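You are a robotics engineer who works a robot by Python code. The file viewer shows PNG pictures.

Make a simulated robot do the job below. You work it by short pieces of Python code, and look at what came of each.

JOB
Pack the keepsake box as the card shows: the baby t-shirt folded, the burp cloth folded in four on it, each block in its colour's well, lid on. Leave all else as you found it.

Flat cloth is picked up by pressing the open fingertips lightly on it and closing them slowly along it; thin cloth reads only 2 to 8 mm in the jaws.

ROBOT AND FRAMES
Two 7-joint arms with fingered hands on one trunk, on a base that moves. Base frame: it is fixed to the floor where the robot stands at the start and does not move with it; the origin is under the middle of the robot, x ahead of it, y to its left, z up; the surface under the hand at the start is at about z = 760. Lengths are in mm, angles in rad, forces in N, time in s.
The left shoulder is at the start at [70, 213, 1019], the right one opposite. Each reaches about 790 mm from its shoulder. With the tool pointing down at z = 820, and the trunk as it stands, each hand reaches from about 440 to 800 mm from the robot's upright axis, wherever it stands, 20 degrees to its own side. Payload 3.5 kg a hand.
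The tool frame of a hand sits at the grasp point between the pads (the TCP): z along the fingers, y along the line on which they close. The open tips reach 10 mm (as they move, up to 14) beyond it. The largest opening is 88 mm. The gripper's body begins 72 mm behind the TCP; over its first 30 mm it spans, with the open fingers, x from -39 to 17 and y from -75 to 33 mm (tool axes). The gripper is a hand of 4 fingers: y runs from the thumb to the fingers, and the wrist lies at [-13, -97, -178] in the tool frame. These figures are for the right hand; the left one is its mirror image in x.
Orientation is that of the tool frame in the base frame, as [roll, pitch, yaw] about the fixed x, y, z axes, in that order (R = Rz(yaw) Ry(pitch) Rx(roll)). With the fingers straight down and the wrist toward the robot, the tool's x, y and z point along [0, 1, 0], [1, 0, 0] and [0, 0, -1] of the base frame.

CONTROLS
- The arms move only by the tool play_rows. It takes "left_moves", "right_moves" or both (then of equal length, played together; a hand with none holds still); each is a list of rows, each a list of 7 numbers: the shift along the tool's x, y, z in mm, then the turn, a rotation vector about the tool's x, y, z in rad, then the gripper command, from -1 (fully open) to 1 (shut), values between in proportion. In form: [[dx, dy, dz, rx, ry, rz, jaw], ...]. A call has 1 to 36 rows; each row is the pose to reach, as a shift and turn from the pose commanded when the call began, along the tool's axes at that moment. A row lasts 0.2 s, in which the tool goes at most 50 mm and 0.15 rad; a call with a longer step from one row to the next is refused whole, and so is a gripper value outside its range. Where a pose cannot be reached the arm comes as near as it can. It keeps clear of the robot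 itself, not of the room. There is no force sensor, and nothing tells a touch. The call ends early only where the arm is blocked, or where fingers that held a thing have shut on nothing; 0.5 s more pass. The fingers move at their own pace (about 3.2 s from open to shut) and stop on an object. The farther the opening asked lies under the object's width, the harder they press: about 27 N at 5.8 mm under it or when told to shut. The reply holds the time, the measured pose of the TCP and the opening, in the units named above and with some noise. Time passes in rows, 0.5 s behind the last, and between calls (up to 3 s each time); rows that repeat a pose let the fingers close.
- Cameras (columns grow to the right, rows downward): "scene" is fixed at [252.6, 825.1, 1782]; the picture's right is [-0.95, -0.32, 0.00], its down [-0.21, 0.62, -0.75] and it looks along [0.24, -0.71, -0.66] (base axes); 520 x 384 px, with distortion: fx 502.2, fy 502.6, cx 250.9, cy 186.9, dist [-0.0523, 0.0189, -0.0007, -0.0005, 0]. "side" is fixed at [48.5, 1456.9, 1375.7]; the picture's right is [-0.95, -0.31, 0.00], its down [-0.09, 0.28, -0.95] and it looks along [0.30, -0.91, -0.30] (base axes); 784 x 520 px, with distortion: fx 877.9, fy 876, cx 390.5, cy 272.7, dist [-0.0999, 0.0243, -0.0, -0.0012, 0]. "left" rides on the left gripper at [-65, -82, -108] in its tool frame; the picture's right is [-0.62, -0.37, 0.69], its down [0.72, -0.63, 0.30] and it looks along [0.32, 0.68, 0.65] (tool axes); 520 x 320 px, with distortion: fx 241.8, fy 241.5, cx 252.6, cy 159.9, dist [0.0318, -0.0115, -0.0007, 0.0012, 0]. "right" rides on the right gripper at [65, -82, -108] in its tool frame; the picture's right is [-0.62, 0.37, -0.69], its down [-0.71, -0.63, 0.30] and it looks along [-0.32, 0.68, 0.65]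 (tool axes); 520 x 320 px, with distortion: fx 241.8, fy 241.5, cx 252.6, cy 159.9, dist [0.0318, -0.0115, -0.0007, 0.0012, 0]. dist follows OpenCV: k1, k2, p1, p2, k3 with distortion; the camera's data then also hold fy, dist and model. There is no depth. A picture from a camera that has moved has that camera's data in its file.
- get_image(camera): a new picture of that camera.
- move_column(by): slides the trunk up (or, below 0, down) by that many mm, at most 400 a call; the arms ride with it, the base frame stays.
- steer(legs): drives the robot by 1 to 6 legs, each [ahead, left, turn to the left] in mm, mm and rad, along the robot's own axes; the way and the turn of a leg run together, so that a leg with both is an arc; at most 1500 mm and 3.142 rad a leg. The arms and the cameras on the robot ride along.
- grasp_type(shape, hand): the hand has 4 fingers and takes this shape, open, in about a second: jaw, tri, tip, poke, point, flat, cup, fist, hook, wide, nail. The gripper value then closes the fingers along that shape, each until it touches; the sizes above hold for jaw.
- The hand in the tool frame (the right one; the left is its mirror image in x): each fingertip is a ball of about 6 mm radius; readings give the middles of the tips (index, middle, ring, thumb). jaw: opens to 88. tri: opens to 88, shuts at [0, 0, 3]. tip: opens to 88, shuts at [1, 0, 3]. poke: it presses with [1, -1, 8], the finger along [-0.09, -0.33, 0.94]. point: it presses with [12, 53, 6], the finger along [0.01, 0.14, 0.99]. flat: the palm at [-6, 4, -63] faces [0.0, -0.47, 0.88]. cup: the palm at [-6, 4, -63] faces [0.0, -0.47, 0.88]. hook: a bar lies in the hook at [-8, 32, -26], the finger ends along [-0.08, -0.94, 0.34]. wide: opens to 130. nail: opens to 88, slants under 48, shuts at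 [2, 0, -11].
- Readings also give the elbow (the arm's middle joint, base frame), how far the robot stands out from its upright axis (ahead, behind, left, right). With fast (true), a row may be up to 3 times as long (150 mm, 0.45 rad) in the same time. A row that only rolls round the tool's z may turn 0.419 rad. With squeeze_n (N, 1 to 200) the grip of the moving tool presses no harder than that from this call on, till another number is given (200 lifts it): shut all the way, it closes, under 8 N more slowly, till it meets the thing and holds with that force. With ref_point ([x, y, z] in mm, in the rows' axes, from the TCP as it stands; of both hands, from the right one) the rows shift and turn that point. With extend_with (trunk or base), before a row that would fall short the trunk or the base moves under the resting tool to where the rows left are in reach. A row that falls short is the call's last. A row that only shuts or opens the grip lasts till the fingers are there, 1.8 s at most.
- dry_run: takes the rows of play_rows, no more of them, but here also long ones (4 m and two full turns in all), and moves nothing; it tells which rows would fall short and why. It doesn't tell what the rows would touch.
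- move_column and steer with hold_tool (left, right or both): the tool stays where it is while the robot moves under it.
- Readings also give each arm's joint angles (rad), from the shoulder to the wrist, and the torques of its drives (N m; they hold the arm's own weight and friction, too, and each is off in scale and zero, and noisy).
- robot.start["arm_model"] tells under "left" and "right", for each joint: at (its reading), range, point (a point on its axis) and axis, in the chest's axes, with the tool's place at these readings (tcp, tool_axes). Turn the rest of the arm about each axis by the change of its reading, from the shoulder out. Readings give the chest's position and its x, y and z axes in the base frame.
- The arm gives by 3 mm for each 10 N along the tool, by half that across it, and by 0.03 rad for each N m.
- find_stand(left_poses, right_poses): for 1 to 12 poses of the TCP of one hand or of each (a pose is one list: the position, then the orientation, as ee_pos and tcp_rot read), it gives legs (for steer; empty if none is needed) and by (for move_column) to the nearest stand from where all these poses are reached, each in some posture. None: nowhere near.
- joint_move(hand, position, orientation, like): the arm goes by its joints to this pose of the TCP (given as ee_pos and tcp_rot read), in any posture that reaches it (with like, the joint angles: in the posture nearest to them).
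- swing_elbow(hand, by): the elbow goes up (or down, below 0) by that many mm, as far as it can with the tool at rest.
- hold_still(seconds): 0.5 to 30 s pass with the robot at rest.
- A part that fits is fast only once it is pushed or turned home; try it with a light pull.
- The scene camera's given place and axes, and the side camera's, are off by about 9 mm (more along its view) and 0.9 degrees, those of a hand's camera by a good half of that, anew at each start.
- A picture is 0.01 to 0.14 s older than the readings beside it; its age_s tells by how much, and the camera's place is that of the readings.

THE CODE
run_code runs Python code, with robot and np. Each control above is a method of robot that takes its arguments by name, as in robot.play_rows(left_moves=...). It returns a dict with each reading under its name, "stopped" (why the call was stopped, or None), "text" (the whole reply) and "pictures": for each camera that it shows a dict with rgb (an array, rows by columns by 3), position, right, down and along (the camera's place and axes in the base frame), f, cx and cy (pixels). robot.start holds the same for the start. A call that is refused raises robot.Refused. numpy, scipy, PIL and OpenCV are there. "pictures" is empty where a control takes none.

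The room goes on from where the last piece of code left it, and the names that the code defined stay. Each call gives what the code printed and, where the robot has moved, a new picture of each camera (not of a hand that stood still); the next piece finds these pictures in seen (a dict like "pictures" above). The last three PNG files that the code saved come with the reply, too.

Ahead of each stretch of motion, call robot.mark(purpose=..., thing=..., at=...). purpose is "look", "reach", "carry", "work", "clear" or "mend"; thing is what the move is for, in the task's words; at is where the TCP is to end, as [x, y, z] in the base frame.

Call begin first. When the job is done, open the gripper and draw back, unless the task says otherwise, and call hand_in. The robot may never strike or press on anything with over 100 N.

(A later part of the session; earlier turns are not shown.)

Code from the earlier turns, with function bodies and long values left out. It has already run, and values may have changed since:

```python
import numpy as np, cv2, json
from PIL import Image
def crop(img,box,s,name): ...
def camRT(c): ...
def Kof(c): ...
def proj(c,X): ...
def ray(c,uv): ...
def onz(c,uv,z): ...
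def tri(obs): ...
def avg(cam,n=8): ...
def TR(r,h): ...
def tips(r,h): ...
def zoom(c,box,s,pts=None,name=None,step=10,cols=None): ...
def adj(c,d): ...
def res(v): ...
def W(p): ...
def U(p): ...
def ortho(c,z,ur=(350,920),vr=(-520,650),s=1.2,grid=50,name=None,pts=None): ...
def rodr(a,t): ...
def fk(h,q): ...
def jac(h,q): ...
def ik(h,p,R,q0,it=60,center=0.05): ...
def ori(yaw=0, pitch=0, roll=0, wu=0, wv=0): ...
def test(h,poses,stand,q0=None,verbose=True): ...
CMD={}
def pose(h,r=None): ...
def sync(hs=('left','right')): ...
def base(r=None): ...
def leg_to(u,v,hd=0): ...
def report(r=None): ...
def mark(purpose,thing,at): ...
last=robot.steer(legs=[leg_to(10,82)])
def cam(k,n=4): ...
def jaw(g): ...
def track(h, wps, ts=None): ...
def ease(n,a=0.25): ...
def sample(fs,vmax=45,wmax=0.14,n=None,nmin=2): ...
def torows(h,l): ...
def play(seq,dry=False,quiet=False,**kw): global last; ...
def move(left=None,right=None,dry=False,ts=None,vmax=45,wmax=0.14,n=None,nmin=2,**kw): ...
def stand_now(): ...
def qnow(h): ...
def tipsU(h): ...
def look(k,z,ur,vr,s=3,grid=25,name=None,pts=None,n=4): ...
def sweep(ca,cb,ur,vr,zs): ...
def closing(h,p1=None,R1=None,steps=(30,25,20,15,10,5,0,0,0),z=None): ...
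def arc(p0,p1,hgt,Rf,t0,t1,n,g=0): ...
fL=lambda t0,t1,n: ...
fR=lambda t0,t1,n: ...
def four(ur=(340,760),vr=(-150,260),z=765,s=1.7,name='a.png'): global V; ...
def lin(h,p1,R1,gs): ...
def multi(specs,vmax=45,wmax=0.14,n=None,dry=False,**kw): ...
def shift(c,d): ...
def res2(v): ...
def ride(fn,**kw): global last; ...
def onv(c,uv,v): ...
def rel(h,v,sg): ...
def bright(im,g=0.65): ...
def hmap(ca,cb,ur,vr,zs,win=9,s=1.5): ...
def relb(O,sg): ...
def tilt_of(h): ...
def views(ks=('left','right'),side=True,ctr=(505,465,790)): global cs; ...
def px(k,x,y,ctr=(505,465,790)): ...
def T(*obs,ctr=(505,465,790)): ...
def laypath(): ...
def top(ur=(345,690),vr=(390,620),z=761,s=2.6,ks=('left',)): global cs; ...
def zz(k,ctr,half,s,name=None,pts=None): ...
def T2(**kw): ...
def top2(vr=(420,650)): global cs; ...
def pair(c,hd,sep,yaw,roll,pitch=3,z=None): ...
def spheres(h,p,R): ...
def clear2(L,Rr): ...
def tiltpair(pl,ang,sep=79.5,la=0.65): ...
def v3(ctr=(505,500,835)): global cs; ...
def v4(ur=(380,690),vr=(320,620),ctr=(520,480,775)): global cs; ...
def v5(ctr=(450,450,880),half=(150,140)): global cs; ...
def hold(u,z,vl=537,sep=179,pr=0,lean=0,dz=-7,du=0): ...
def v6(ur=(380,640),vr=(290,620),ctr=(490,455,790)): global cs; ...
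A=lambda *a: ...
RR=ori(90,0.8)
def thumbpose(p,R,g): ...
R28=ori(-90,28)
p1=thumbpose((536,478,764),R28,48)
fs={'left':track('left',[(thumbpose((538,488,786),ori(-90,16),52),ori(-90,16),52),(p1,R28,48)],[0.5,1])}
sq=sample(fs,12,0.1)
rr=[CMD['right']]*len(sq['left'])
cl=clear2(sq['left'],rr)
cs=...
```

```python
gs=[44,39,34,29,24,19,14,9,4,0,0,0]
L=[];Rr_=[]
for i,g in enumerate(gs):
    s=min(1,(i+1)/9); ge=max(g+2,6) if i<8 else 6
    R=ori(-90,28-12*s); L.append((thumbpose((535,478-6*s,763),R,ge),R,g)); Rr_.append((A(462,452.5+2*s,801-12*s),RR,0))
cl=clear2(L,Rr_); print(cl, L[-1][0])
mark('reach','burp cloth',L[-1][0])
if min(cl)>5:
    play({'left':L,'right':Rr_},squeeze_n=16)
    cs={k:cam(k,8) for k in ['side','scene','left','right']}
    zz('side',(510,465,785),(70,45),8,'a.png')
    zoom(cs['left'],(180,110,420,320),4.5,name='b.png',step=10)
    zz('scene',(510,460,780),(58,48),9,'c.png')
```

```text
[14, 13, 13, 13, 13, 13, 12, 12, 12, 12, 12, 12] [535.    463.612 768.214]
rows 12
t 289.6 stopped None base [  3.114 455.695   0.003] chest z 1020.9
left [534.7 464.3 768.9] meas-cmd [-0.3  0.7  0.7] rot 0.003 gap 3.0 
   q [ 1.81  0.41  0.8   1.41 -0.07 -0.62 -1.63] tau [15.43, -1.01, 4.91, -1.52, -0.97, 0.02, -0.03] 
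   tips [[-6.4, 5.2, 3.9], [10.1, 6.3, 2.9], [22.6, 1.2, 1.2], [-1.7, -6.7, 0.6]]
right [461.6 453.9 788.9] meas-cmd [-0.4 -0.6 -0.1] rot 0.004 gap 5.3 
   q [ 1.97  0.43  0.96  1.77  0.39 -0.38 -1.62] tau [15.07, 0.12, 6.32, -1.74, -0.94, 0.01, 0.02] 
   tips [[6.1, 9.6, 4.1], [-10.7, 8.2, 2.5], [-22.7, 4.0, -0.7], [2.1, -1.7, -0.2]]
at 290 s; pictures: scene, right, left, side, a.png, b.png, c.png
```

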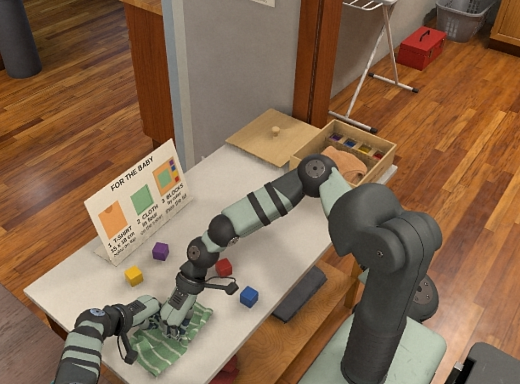

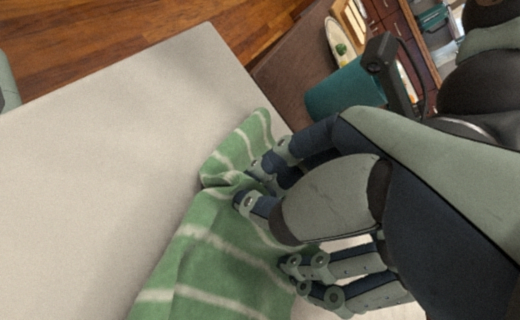

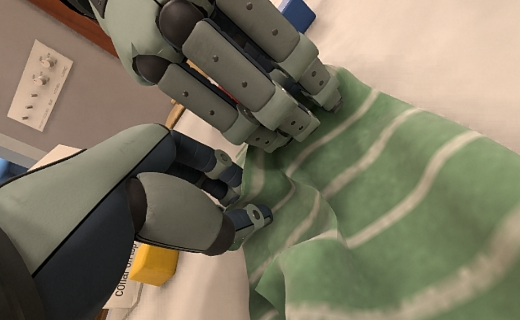

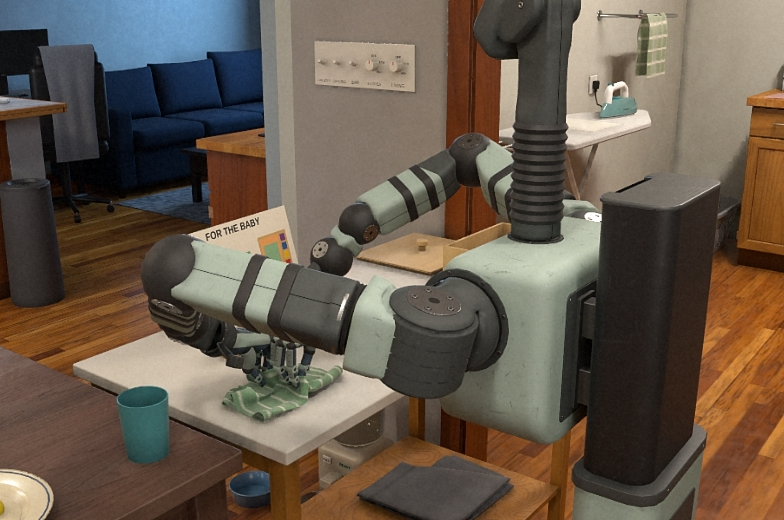

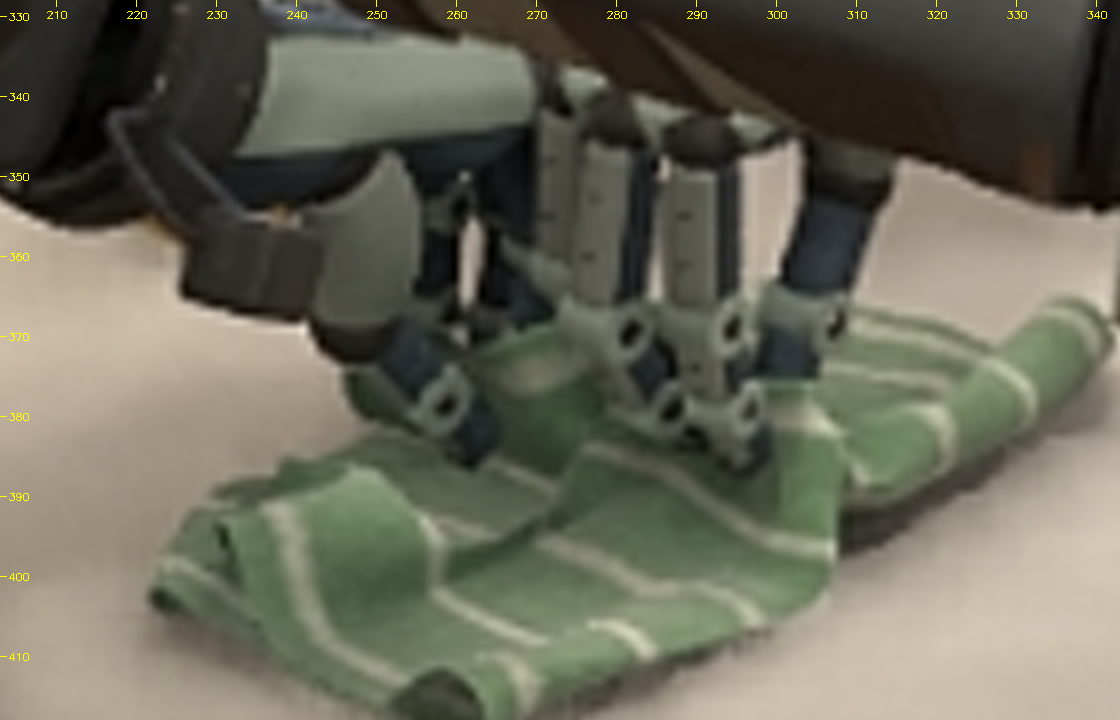

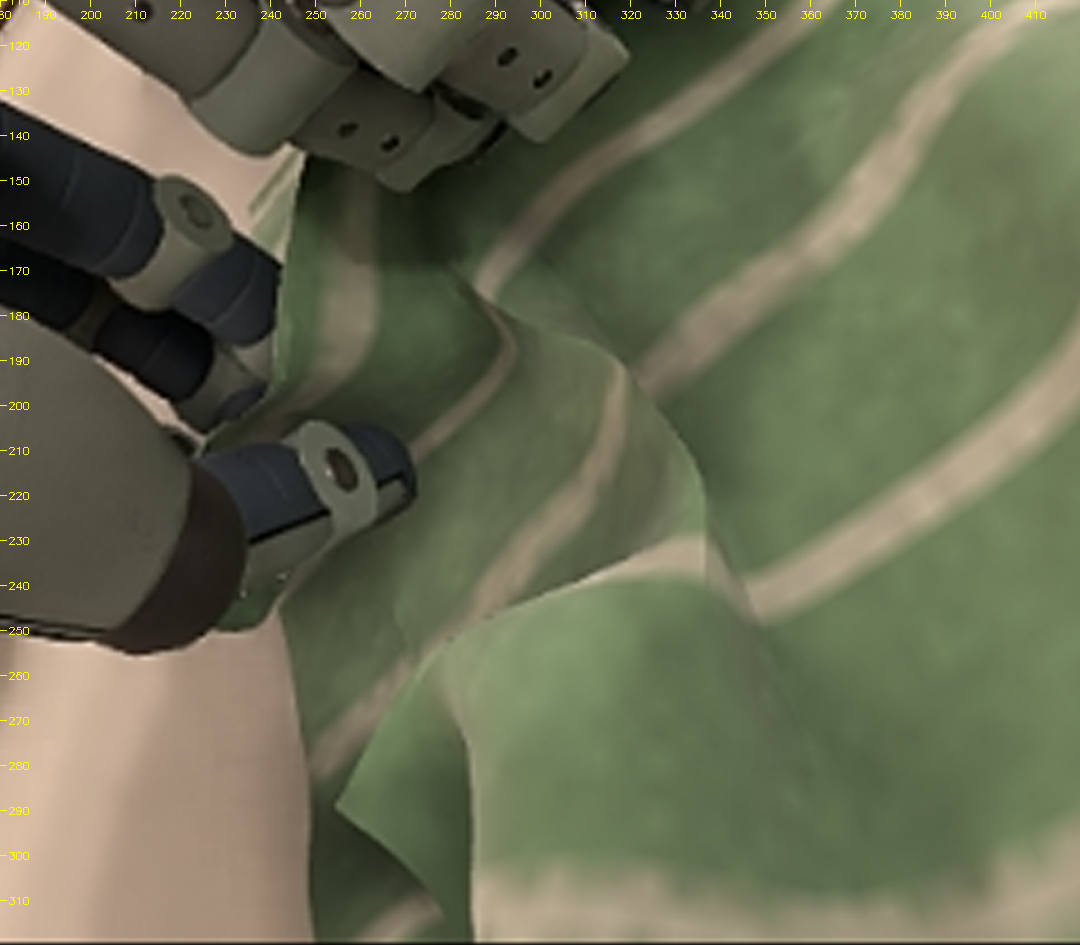

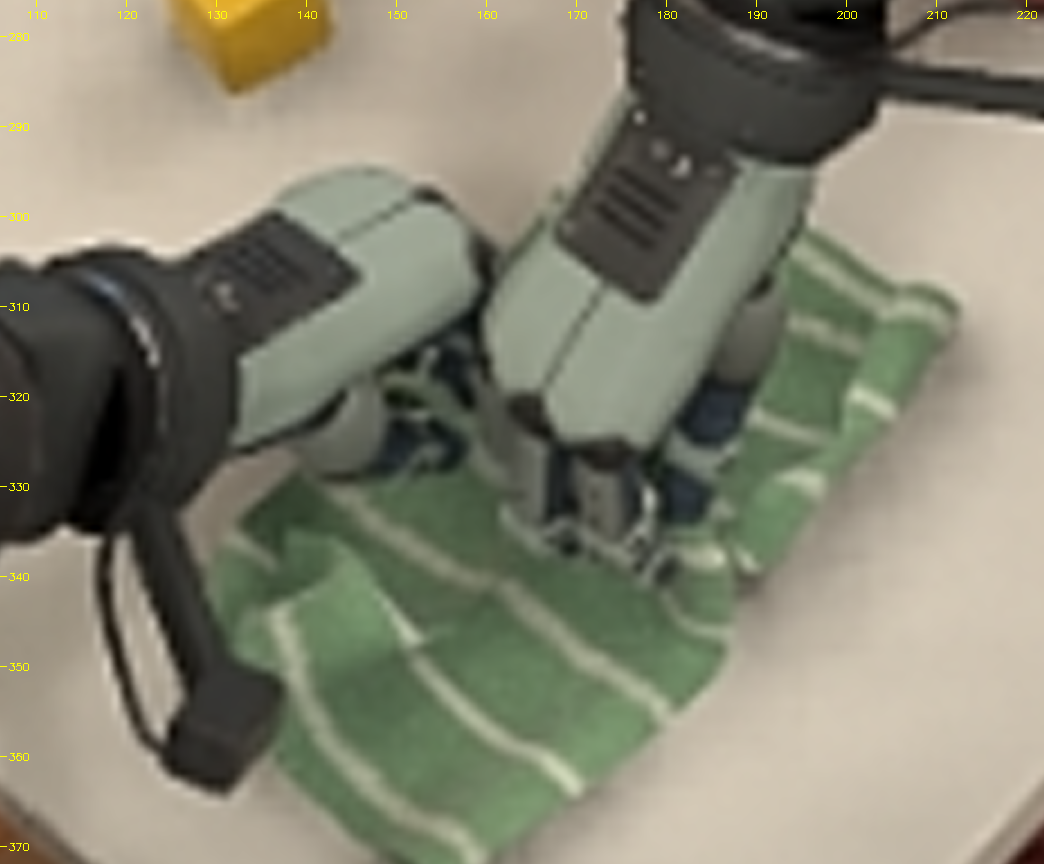

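```python
mark('work','burp cloth',(536,462,822))
fs={'left':track('left',[(A(536,462,822),ori(-90,5),0)]),'right':track('right',[(A(461,455,832),RR,0)])}
sq=sample(fs,12,0.1); cl=clear2(sq['left'],sq['right']); print(cl)
if min(cl)>5:
    play(sq)
    cs={k:cam(k,8) for k in ['side','scene','left','right']}
    zz('side',(510,465,795),(70,48),8,'a.png')
    Image.fromarray(np.vstack([cv2.resize(cs[k]['rgb'],None,fx=1.8,fy=1.8,interpolation=cv2.INTER_CUBIC) for k in ('left','right')])).save('b.png')
    zz('scene',(510,460,790),(58,48),9,'c.png')
```

```text
[12, 12, 12, 13, 14, 14]
rows 6
t 291.3 stopped None base [  3.02  455.663   0.003] chest z 1020.9
left [535.6 462.9 822.6] meas-cmd [-0.4  0.9  0.6] rot 0.003 gap 0.0 
   q [ 2.03  0.31  0.77  1.44  0.09 -0.67 -1.52] tau [15.64, -0.93, 5.05, -2.64, -0.97, 0.11, -0.06] 
   tips [[-8.7, 4.2, 3.1], [9.0, 2.7, 2.5], [23.2, -1.2, 0.3], [-0.7, -4.1, 1.6]]
right [461.1 454.  831.6] meas-cmd [ 0.1 -1.  -0.4] rot 0.004 gap 4.8 
   q [ 2.07  0.45  0.99  1.79  0.42 -0.44 -1.56] tau [14.75, -0.75, 6.55, -2.31, -0.93, 0.09, 0.02] 
   tips [[6.1, 9.6, 4.1], [-9.5, 8.3, 3.6], [-22.7, 4.0, -0.7], [2.1, -1.7, -0.2]]
at 291 s; pictures: scene, right, left, side, a.png, b.png, c.png
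```

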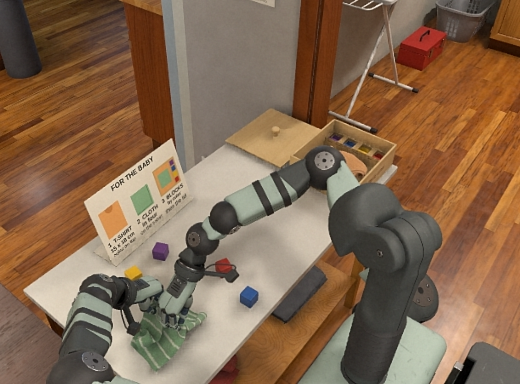

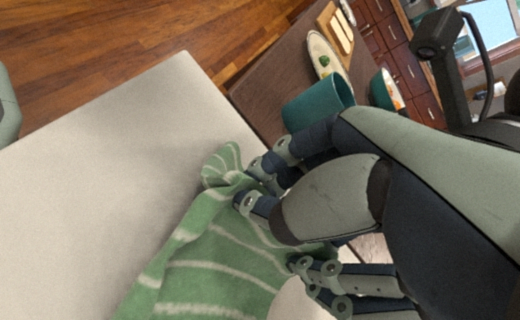

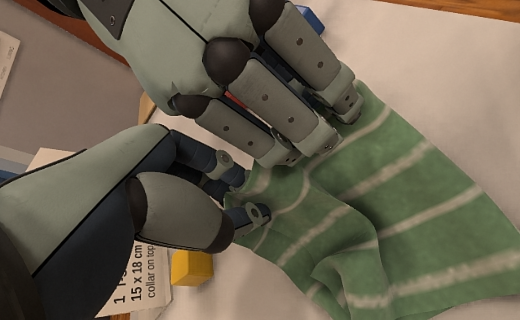

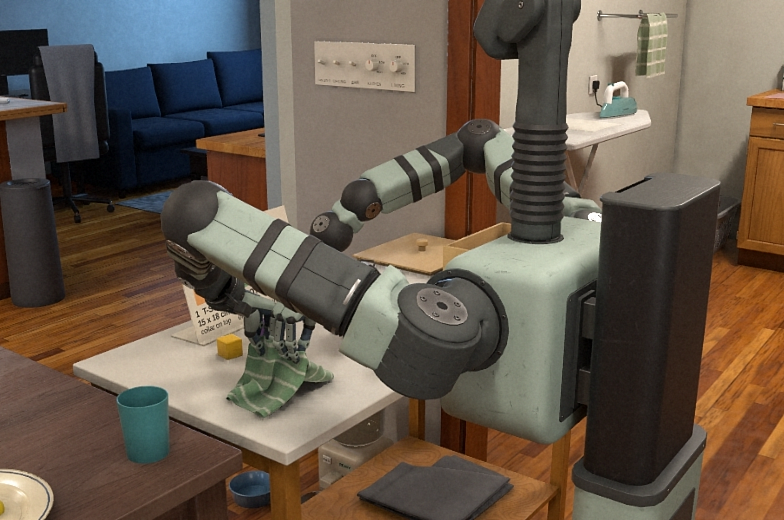

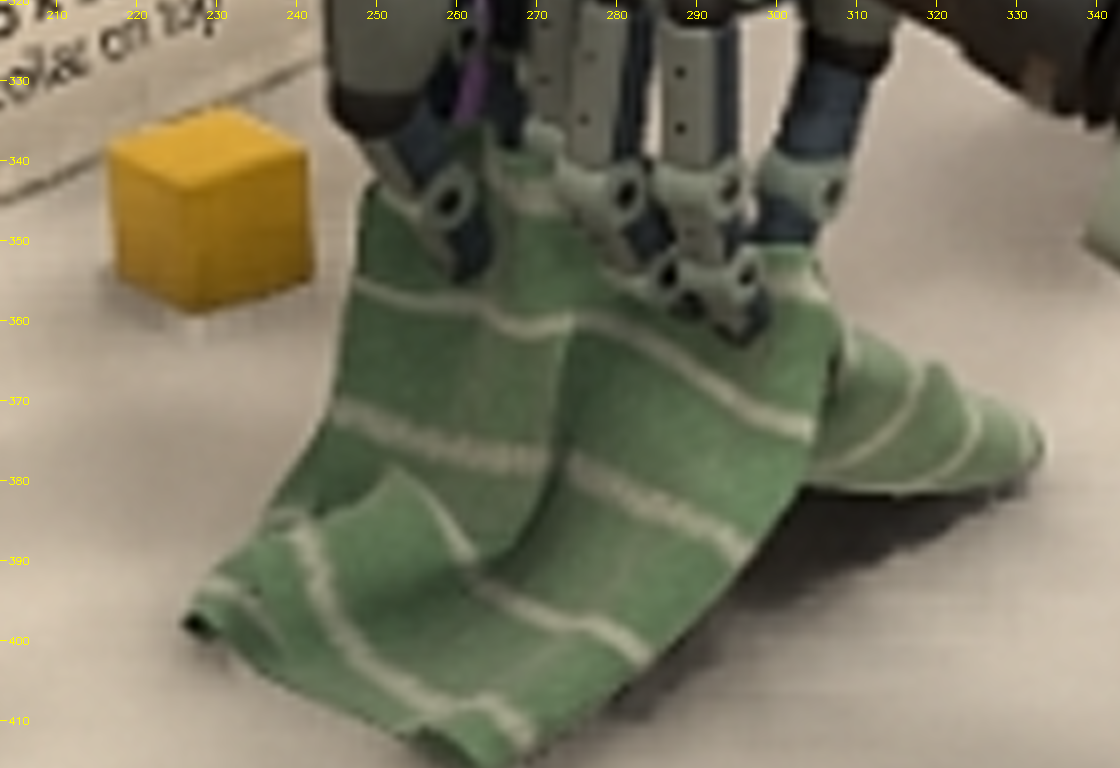

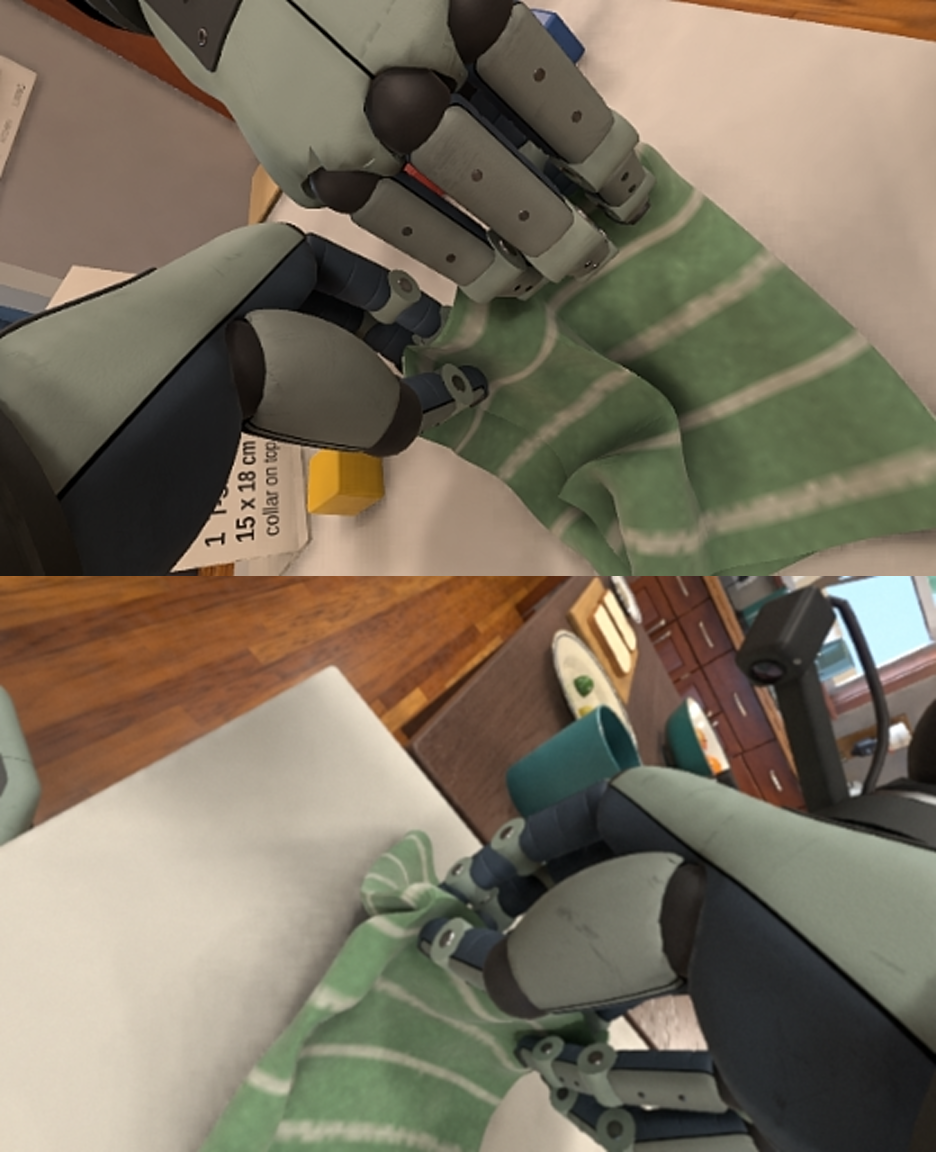

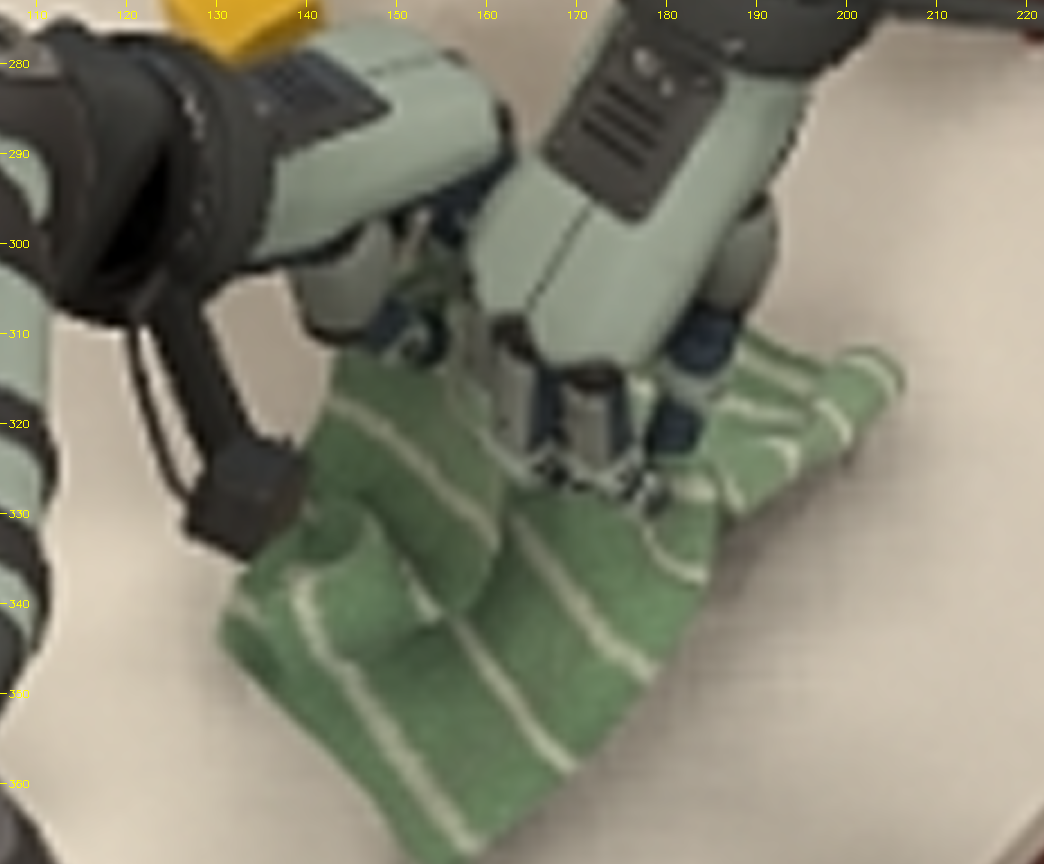

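```python
mark('carry','burp cloth',(536,462,975))
fs={'left':track('left',[(A(536,462,880),ori(-90,2),0),(A(536,462,975),ori(-90,1),0)],[0.45,1]),'right':track('right',[(A(460,456,890),RR,0),(A(460,456,985),RR,0)],[0.45,1])}
sq=sample(fs,22,0.1); cl=clear2(sq['left'],sq['right']); print(cl)
if min(cl)>5:
    play(sq)
    cs={k:cam(k,8) for k in ['side','scene','left','right']}
    zz('side',(500,460,920),(80,70),6,'a.png')
    Image.fromarray(np.vstack([cv2.resize(cs[k]['rgb'],None,fx=1.8,fy=1.8,interpolation=cv2.INTER_CUBIC) for k in ('left','right')])).save('b.png')
    zz('scene',(500,460,920),(62,55),8,'c.png')
```

```text
[15, 15, 15, 16, 16, 16, 16, 16, 16, 16, 16]
rows 11
t 294.0 stopped None base [  3.02  455.663   0.003] chest z 1019.7
left [535.3 462.7 975.7] meas-cmd [-0.7  0.7  0.7] rot 0.005 gap 0.0 
   q [ 2.31  0.26  0.82  1.32  0.19 -0.98 -1.36] tau [14.59, -0.04, 4.46, -3.54, -0.79, 0.15, -0.02] 
   tips [[-8.7, 4.2, 3.1], [9.0, 2.7, 2.5], [23.2, -1.2, 0.3], [-0.7, -4.1, 1.6]]
right [459.4 454.5 984.5] meas-cmd [-0.6 -1.5 -0.5] rot 0.007 gap 4.8 
   q [ 2.35  0.44  1.11  1.67  0.55 -0.78 -1.42] tau [13.94, -0.25, 5.72, -3.24, -0.82, 0.1, 0.04] 
   tips [[6.1, 9.6, 4.1], [-9.4, 7.6, 3.4], [-22.7, 4.0, -0.7], [2.1, -1.7, -0.2]]
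at 294 s; pictures: scene, right, left, side, a.png, b.png, c.png
```

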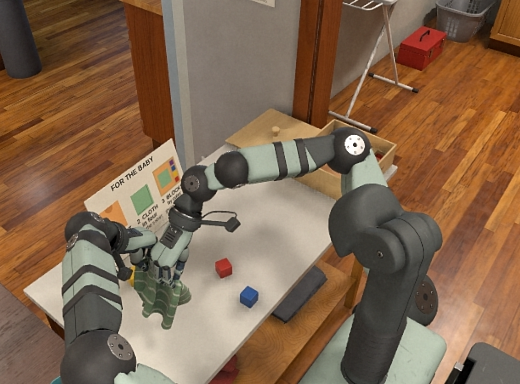

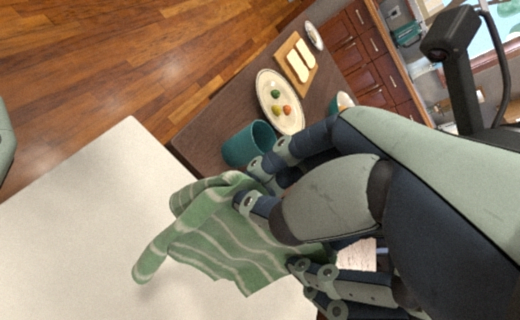

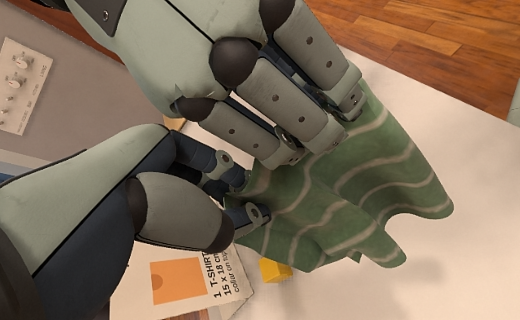

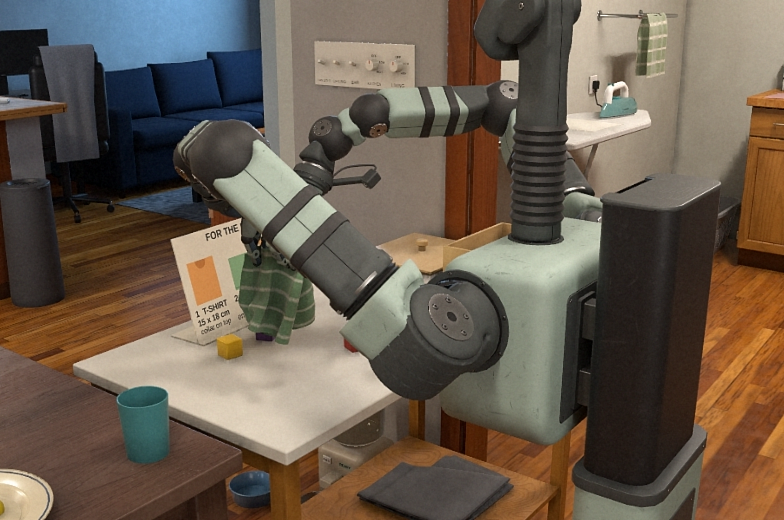

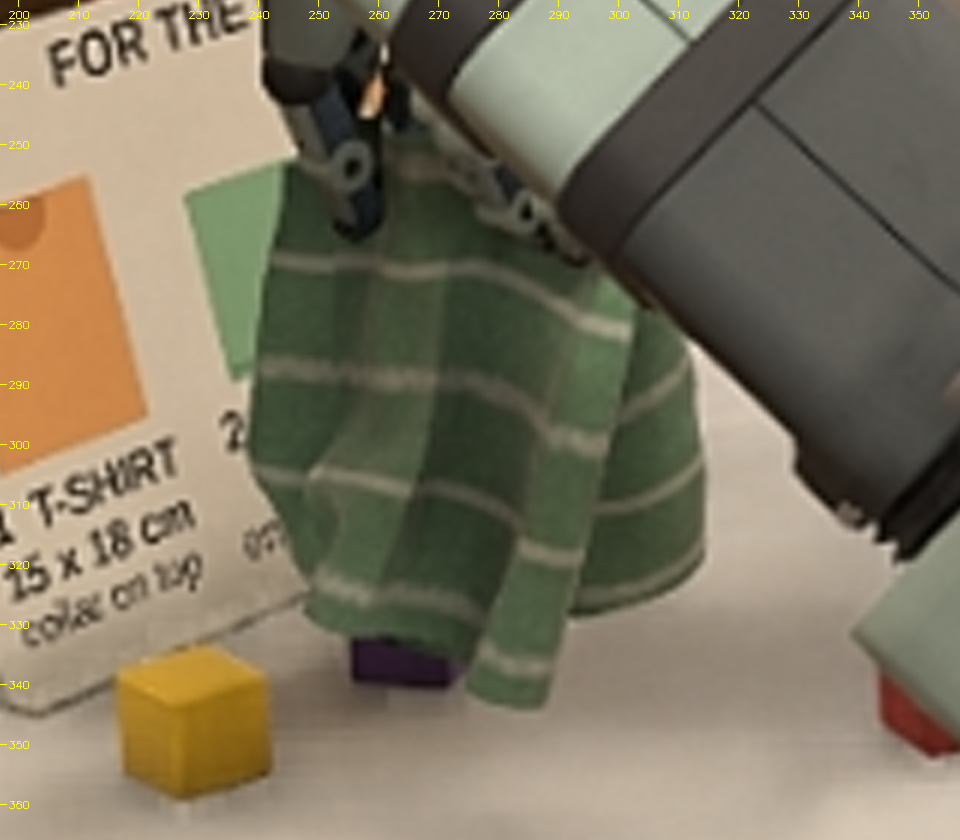

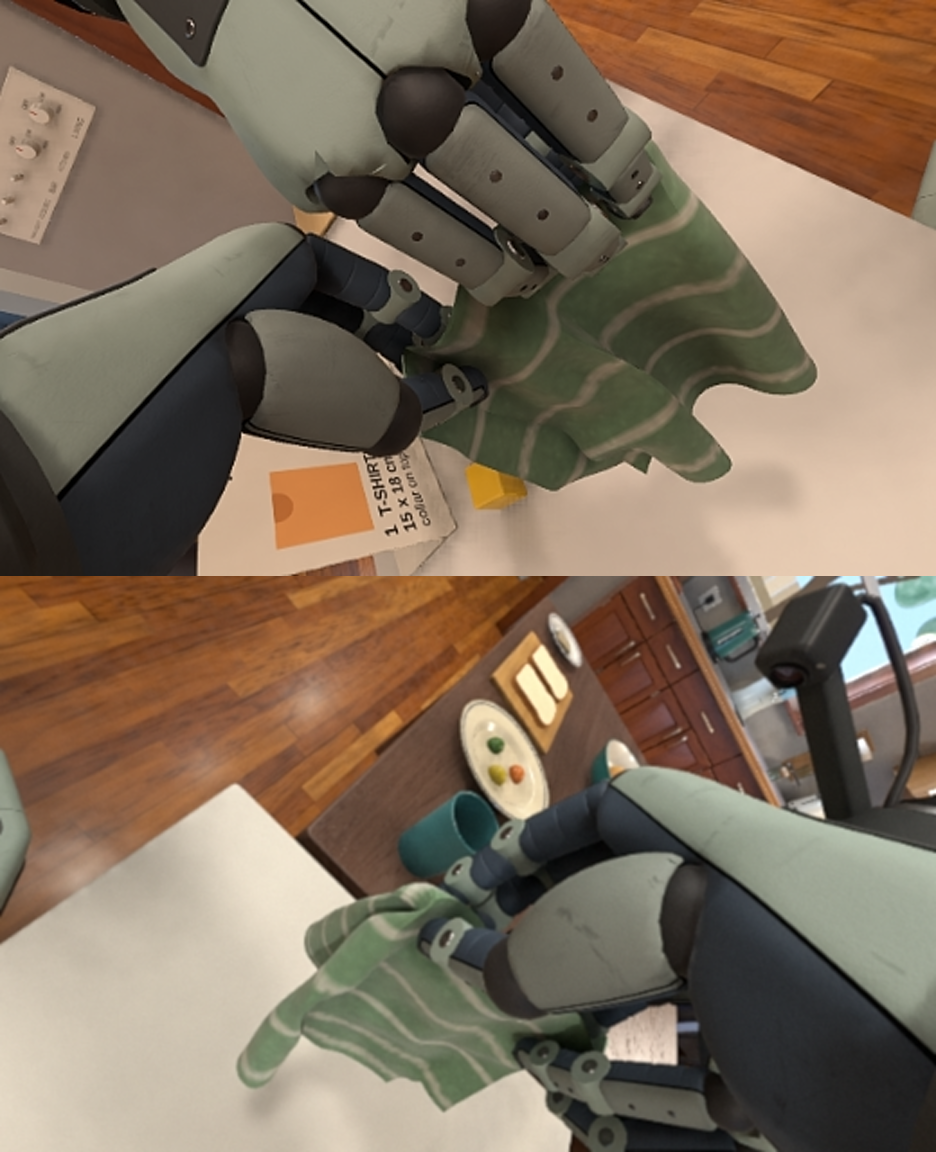

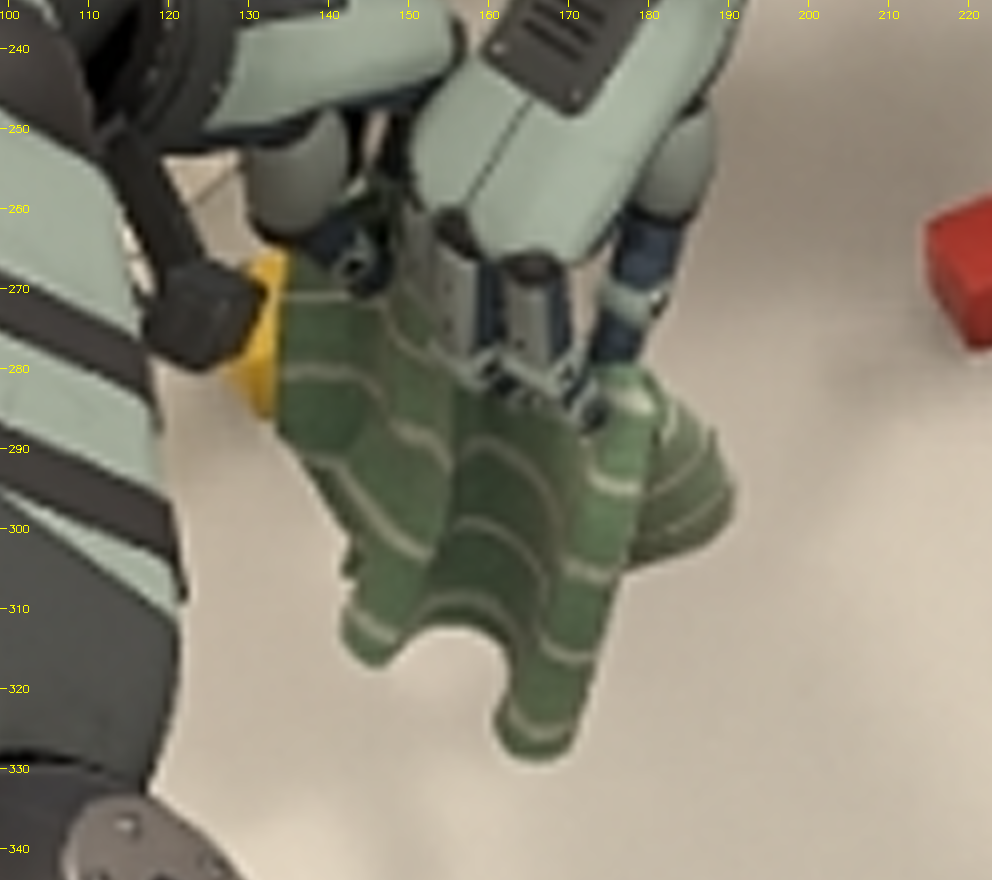

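```python
cs={k:cam(k,12) for k in ['side','scene','left','right']}
zoom(cs['side'],(228,270,320,352),11,name='a.png',step=10)
zoom(cs['left'],(230,170,470,290),5.5,name='b.png',step=10)
zoom(cs['right'],(120,160,340,310),5.5,name='c.png',step=10)
print('L loop corner'); T2(side=(282,343),scene=(166,328),left=(448,212))
print('L flute tip'); T2(side=(250,329),scene=(145,316),left=(398,265))
print('R loop corner'); T2(side=(313,320),scene=(190,297),right=(141,281))
```

```text
L loop corner
[458.2 499.4 862.6] [2.2 1.4 3.4]
L flute tip
[507.4 513.  878.5] [1.9 3.7 1.8]
R loop corner
[470.  411.6 871.2] [1.1 2.9 2.7]
at 294 s; pictures: a.png, b.png, c.png
```

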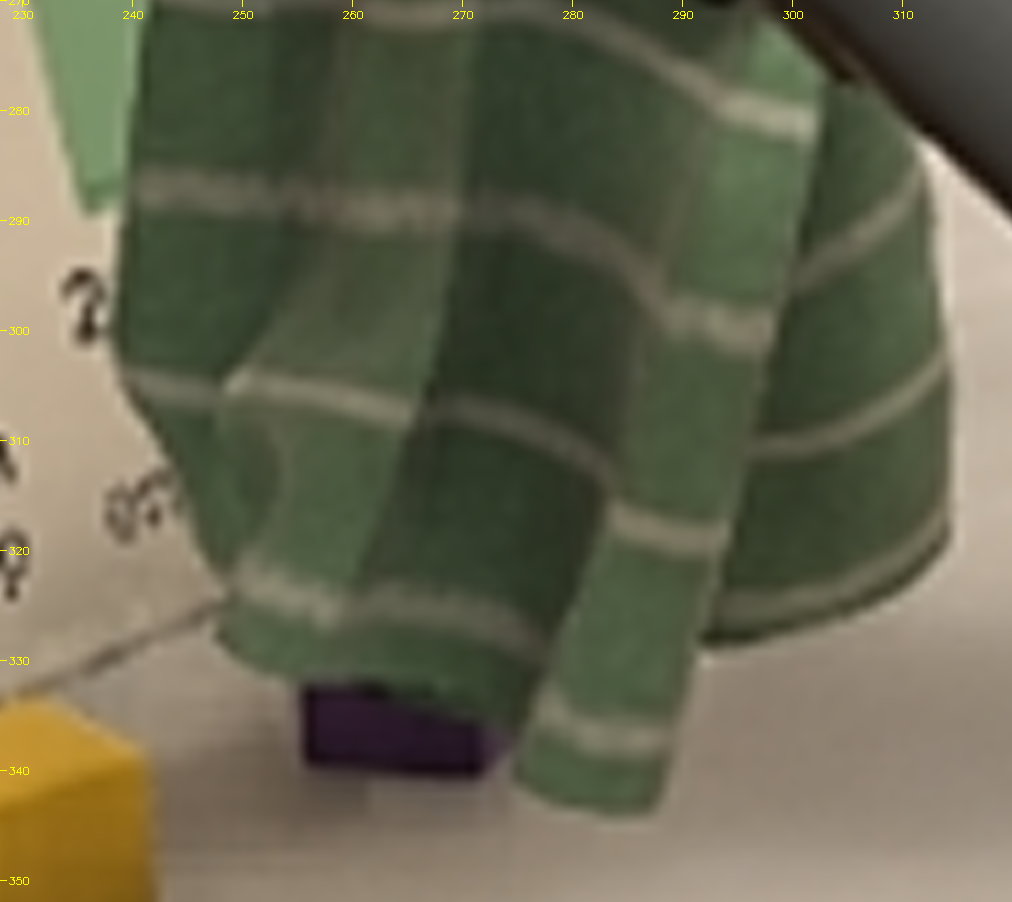

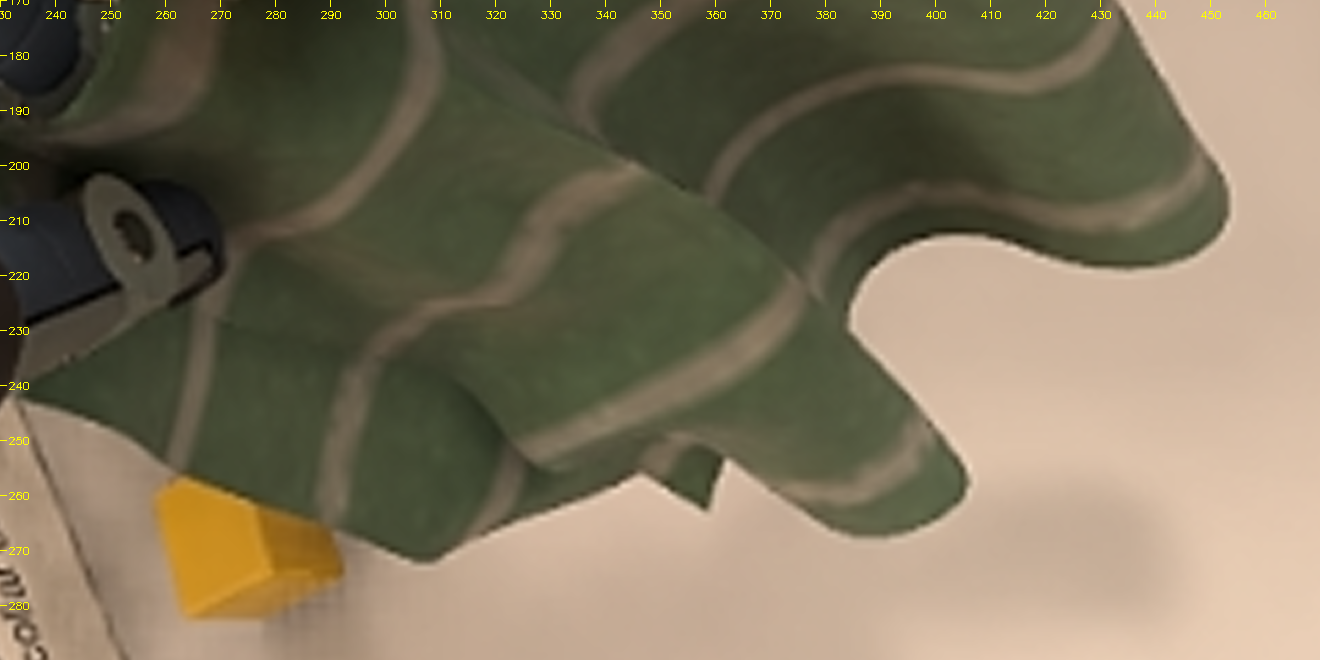

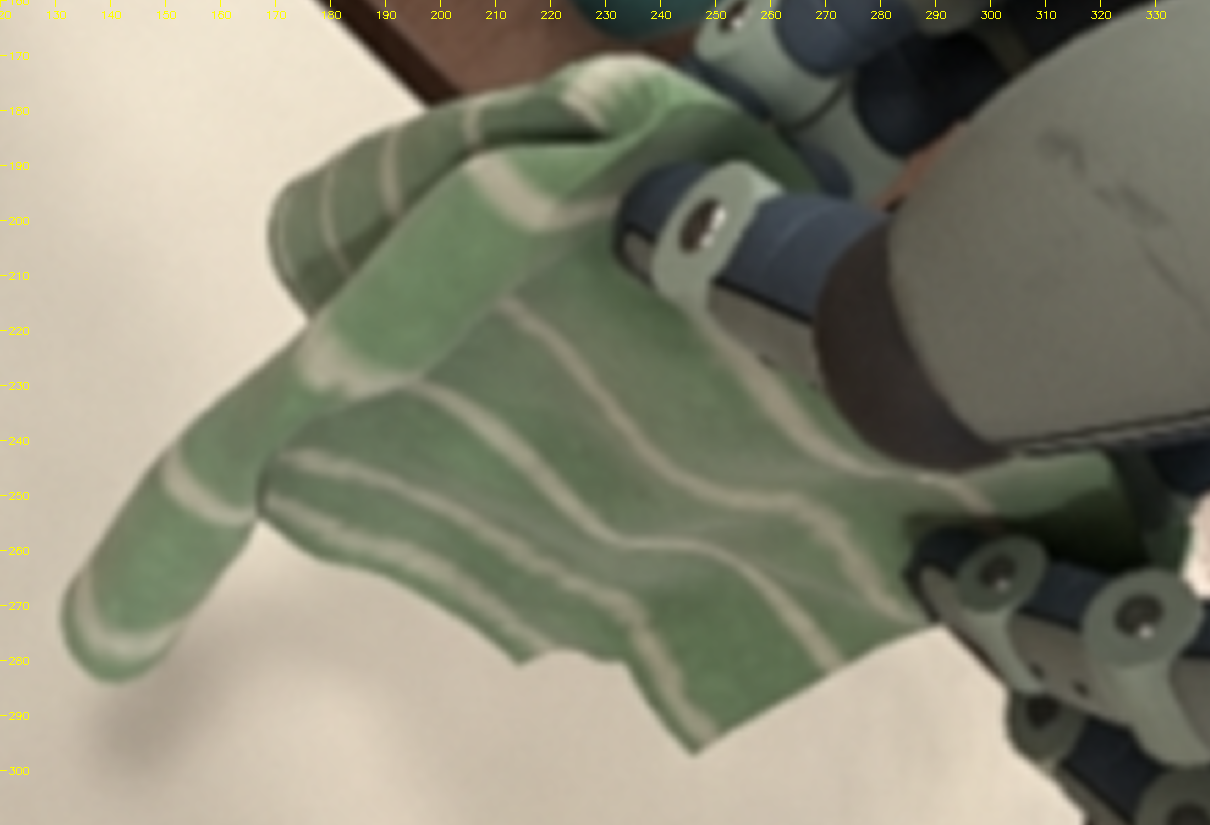

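```python
st=(-15,-125,0,1020)
path=[(-125,985,0),(-130,915,0),(-200,900,5),(-260,875,10),(-295,850,14),(-328,822,18)]
test('right',[(A(442,v,z),ori(90,p)) for v,z,p in path],st,qnow('right'))
test('left',[(A(518,v+6,z-10),ori(-90,-p)) for v,z,p in path],st,qnow('left'))
print(clear2([(A(518,v+6,z-10),ori(-90,-p)) for v,z,p in path],[(A(442,v,z),ori(90,p)) for v,z,p in path]))
print(leg_to(-15,-125))
print(last['text'][:1500])
```

```text
right [ 442. -125.  985.] err 0.0 0.000 q [ 2.34  0.41  1.1   1.62  0.55 -0.8  -1.44] marg 0.63 j1 elbow [ 263. -432. 1206.]
right [ 442. -130.  915.] err 0.0 0.000 q [ 2.22  0.44  1.05  1.72  0.49 -0.64 -1.49] marg 0.74 j1 elbow [ 281. -441. 1178.]
right [ 442. -200.  900.] err 0.0 0.000 q [ 2.22  0.68  0.96  1.81  0.46 -0.67 -1.64] marg 0.70 j4 elbow [ 256. -505. 1156.]
right [ 442. -260.  875.] err 0.0 0.000 q [ 2.2   0.86  0.87  1.81  0.43 -0.74 -1.82] marg 0.70 j4 elbow [ 232. -547. 1129.]
right [ 442. -295.  850.] err 0.0 0.000 q [ 2.16  0.95  0.8   1.78  0.38 -0.8  -1.93] marg 0.74 j4 elbow [ 220. -566. 1108.]
right [ 442. -328.  822.] err 0.0 0.000 q [ 2.1   1.01  0.72  1.71  0.3  -0.89 -2.03] marg 0.81 j4 elbow [ 212. -578. 1089.]
left [ 518. -119.  975.] err 0.0 0.000 q [ 2.29  0.22  0.81  1.26  0.2  -1.01 -1.37] marg 0.62 j2 elbow [ 285.  133. 1199.]
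left [ 518. -124.  905.] err 0.0 0.000 q [ 2.19  0.23  0.79  1.34  0.19 -0.85 -1.43] marg 0.63 j2 elbow [ 302.  135. 1173.]
left [ 518. -194.  890.] err 0.0 0.000 q [ 2.12 -0.01  0.84  1.16  0.28 -0.86 -1.37] marg 0.39 j2 elbow [ 313.   65. 1159.]
left [ 518. -254.  865.] err 0.0 0.000 q [ 2.03 -0.27  0.81  0.88  0.35 -0.93 -1.34] marg 0.14 j2 elbow [ 312.   -9. 1126.]
left [ 518. -289.  840.] err 46.4 0.088 q [ 1.93 -0.37  0.57  0.64  0.1  -1.05 -1.09] marg 0.03 j2 elbow [ 313.  -33. 1093.]
left [ 518. -322.  812.] err 136.4 0.238 q [ 1.73 -0.37  0.33  0.33 -0.09 -1.19 -0.86] marg 0.03 j2 elbow [ 325.  -27. 1038.]
[17, 17, 17, 17, 16, 16]
[-18.78363393283596, -580.6391353947337, -0.002631240870945295]
t: 294.0
left_ee_pos: [654.9, 267.8, 975.7]
left_tcp_rot: [3.119, 0.0, -0.324]
left_finger_gap: 0.0
left_shape: jaw
left_fingertips: [[-8.7, 4.2, 3.1], [9.0, 2.7, 2.5], [23.2, -1.2, 0.3], [-0.7, -4.1, 1.6]]
left_joint angles: [2.311, 0.257, 0.819, 1.318, 0.19, -0.979, -1.356]
left_joint torques: [14.59, -0.04, 4.46, -3.54, -0.79, 0.15, -0.02]
left_elbow: [517.2, 590.1, 1201.2]
right_ee_pos: [580.4, 284.2, 984.5]
right_tcp_rot: [3.128, 0.005, 2.812]
right_finger_gap: 4.8
right_shape: jaw
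right_fingertips: [[6.1, 9.6, 4.1], [-9.4, 7.6, 3.4], [-22.7, 4.0, -0.7], [2.1, -1.7, -0.2]]
right_joint angles: [2.346, 0.445, 1.112, 1.67, 0.548, -0.775, -1.422]
right_joint torques: [13.94, -0.25, 5.72, -3.24, -0.82, 0.1, 0.04]
right_elbow: [310.9, 43.0, 1204.8]
left joints allow a turn about the tool's z of: [1.047, -1.571]
right joints allow a turn about the tool's z of: [2.269, -1.396]
trunk travel left (down, up): [-584.0, 256.0]
robot x, y, heading: [148.2, 430.9, -0.322]
stands out: [590.0, 260.0, 340.0, 390.0]
chest position: [152.7, 430.9, 1019.7]
chest axes: [[0.9476, -0.3194, -0.0036], [0.3194, 0.9476, 0.0001], [0.0033, -0.0013, 1.0]]
at 294 s; pictures: none, as the robot has not moved
```

```python
mark('carry','burp cloth',(424,-220,922))
move(left=[(A(537,462,912),ori(-90,0),0)],right=[(A(459,456,922),RR,0)],vmax=25)
ride(robot.steer,legs=[leg_to(-32,-218)])
cs={k:cam(k,8) for k in ['side','scene','left','right']}
zz('scene',(480,-230,840),(70,55),7,'a.png')
Image.fromarray(np.vstack([cv2.resize(cs[k]['rgb'],None,fx=1.8,fy=1.8,interpolation=cv2.INTER_CUBIC) for k in ('left','right')])).save('b.png')
zz('side',(480,-230,860),(80,55),6,'c.png')
```

```text
rows 4
t 295.5 stopped None base [  3.114 455.695   0.003] chest z 1019.7
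left [536.5 462.5 912.1] meas-cmd [-0.5  0.5  0.1] rot 0.004 gap 0.0 
   q [ 2.23  0.24  0.76  1.39  0.16 -0.85 -1.4 ] tau [14.89, -0.28, 4.66, -3.28, -0.81, 0.15, -0.04] 
   tips [[-8.7, 4.2, 3.1], [9.0, 2.7, 2.5], [23.2, -1.2, 0.3], [-0.7, -4.1, 1.6]]
right [458.8 454.8 921.2] meas-cmd [-0.2 -1.2 -0.8] rot 0.006 gap 4.8 
   q [ 2.25  0.46  1.06  1.76  0.48 -0.62 -1.46] tau [13.88, 0.15, 6.08, -2.88, -0.86, 0.07, 0.08] 
   tips [[6.1, 9.6, 4.1], [-9.4, 7.6, 3.4], [-22.7, 4.0, -0.7], [2.1, -1.7, -0.2]]
t 299.5 stopped None base [ -34.583 -212.953   -0.004] chest z 1019.6
left [ 498.1 -206.6  912.4] meas-cmd [-0.5  0.5  0.1] rot 0.004 gap 0.0 
   q [ 2.23  0.24  0.76  1.39  0.16 -0.85 -1.4 ] tau [14.6, -0.75, 4.63, -3.69, -0.8, 0.16, -0.02] 
   tips [[-8.7, 4.2, 3.1], [9.0, 2.7, 2.5], [23.2, -1.2, 0.3], [-0.7, -4.1, 1.6]]
right [ 419.9 -214.   921.4] meas-cmd [-0.2 -1.2 -0.8] rot 0.006 gap 4.8 
   q [ 2.25  0.46  1.06  1.76  0.48 -0.63 -1.45] tau [14.19, 0.34, 5.97, -2.82, -0.77, -0.03, 0.0] 
   tips [[6.1, 9.6, 4.1], [-9.4, 7.6, 3.4], [-22.7, 4.0, -0.7], [2.1, -1.7, -0.2]]
at 300 s; pictures: scene, right, left, side, a.png, b.png, c.png
```

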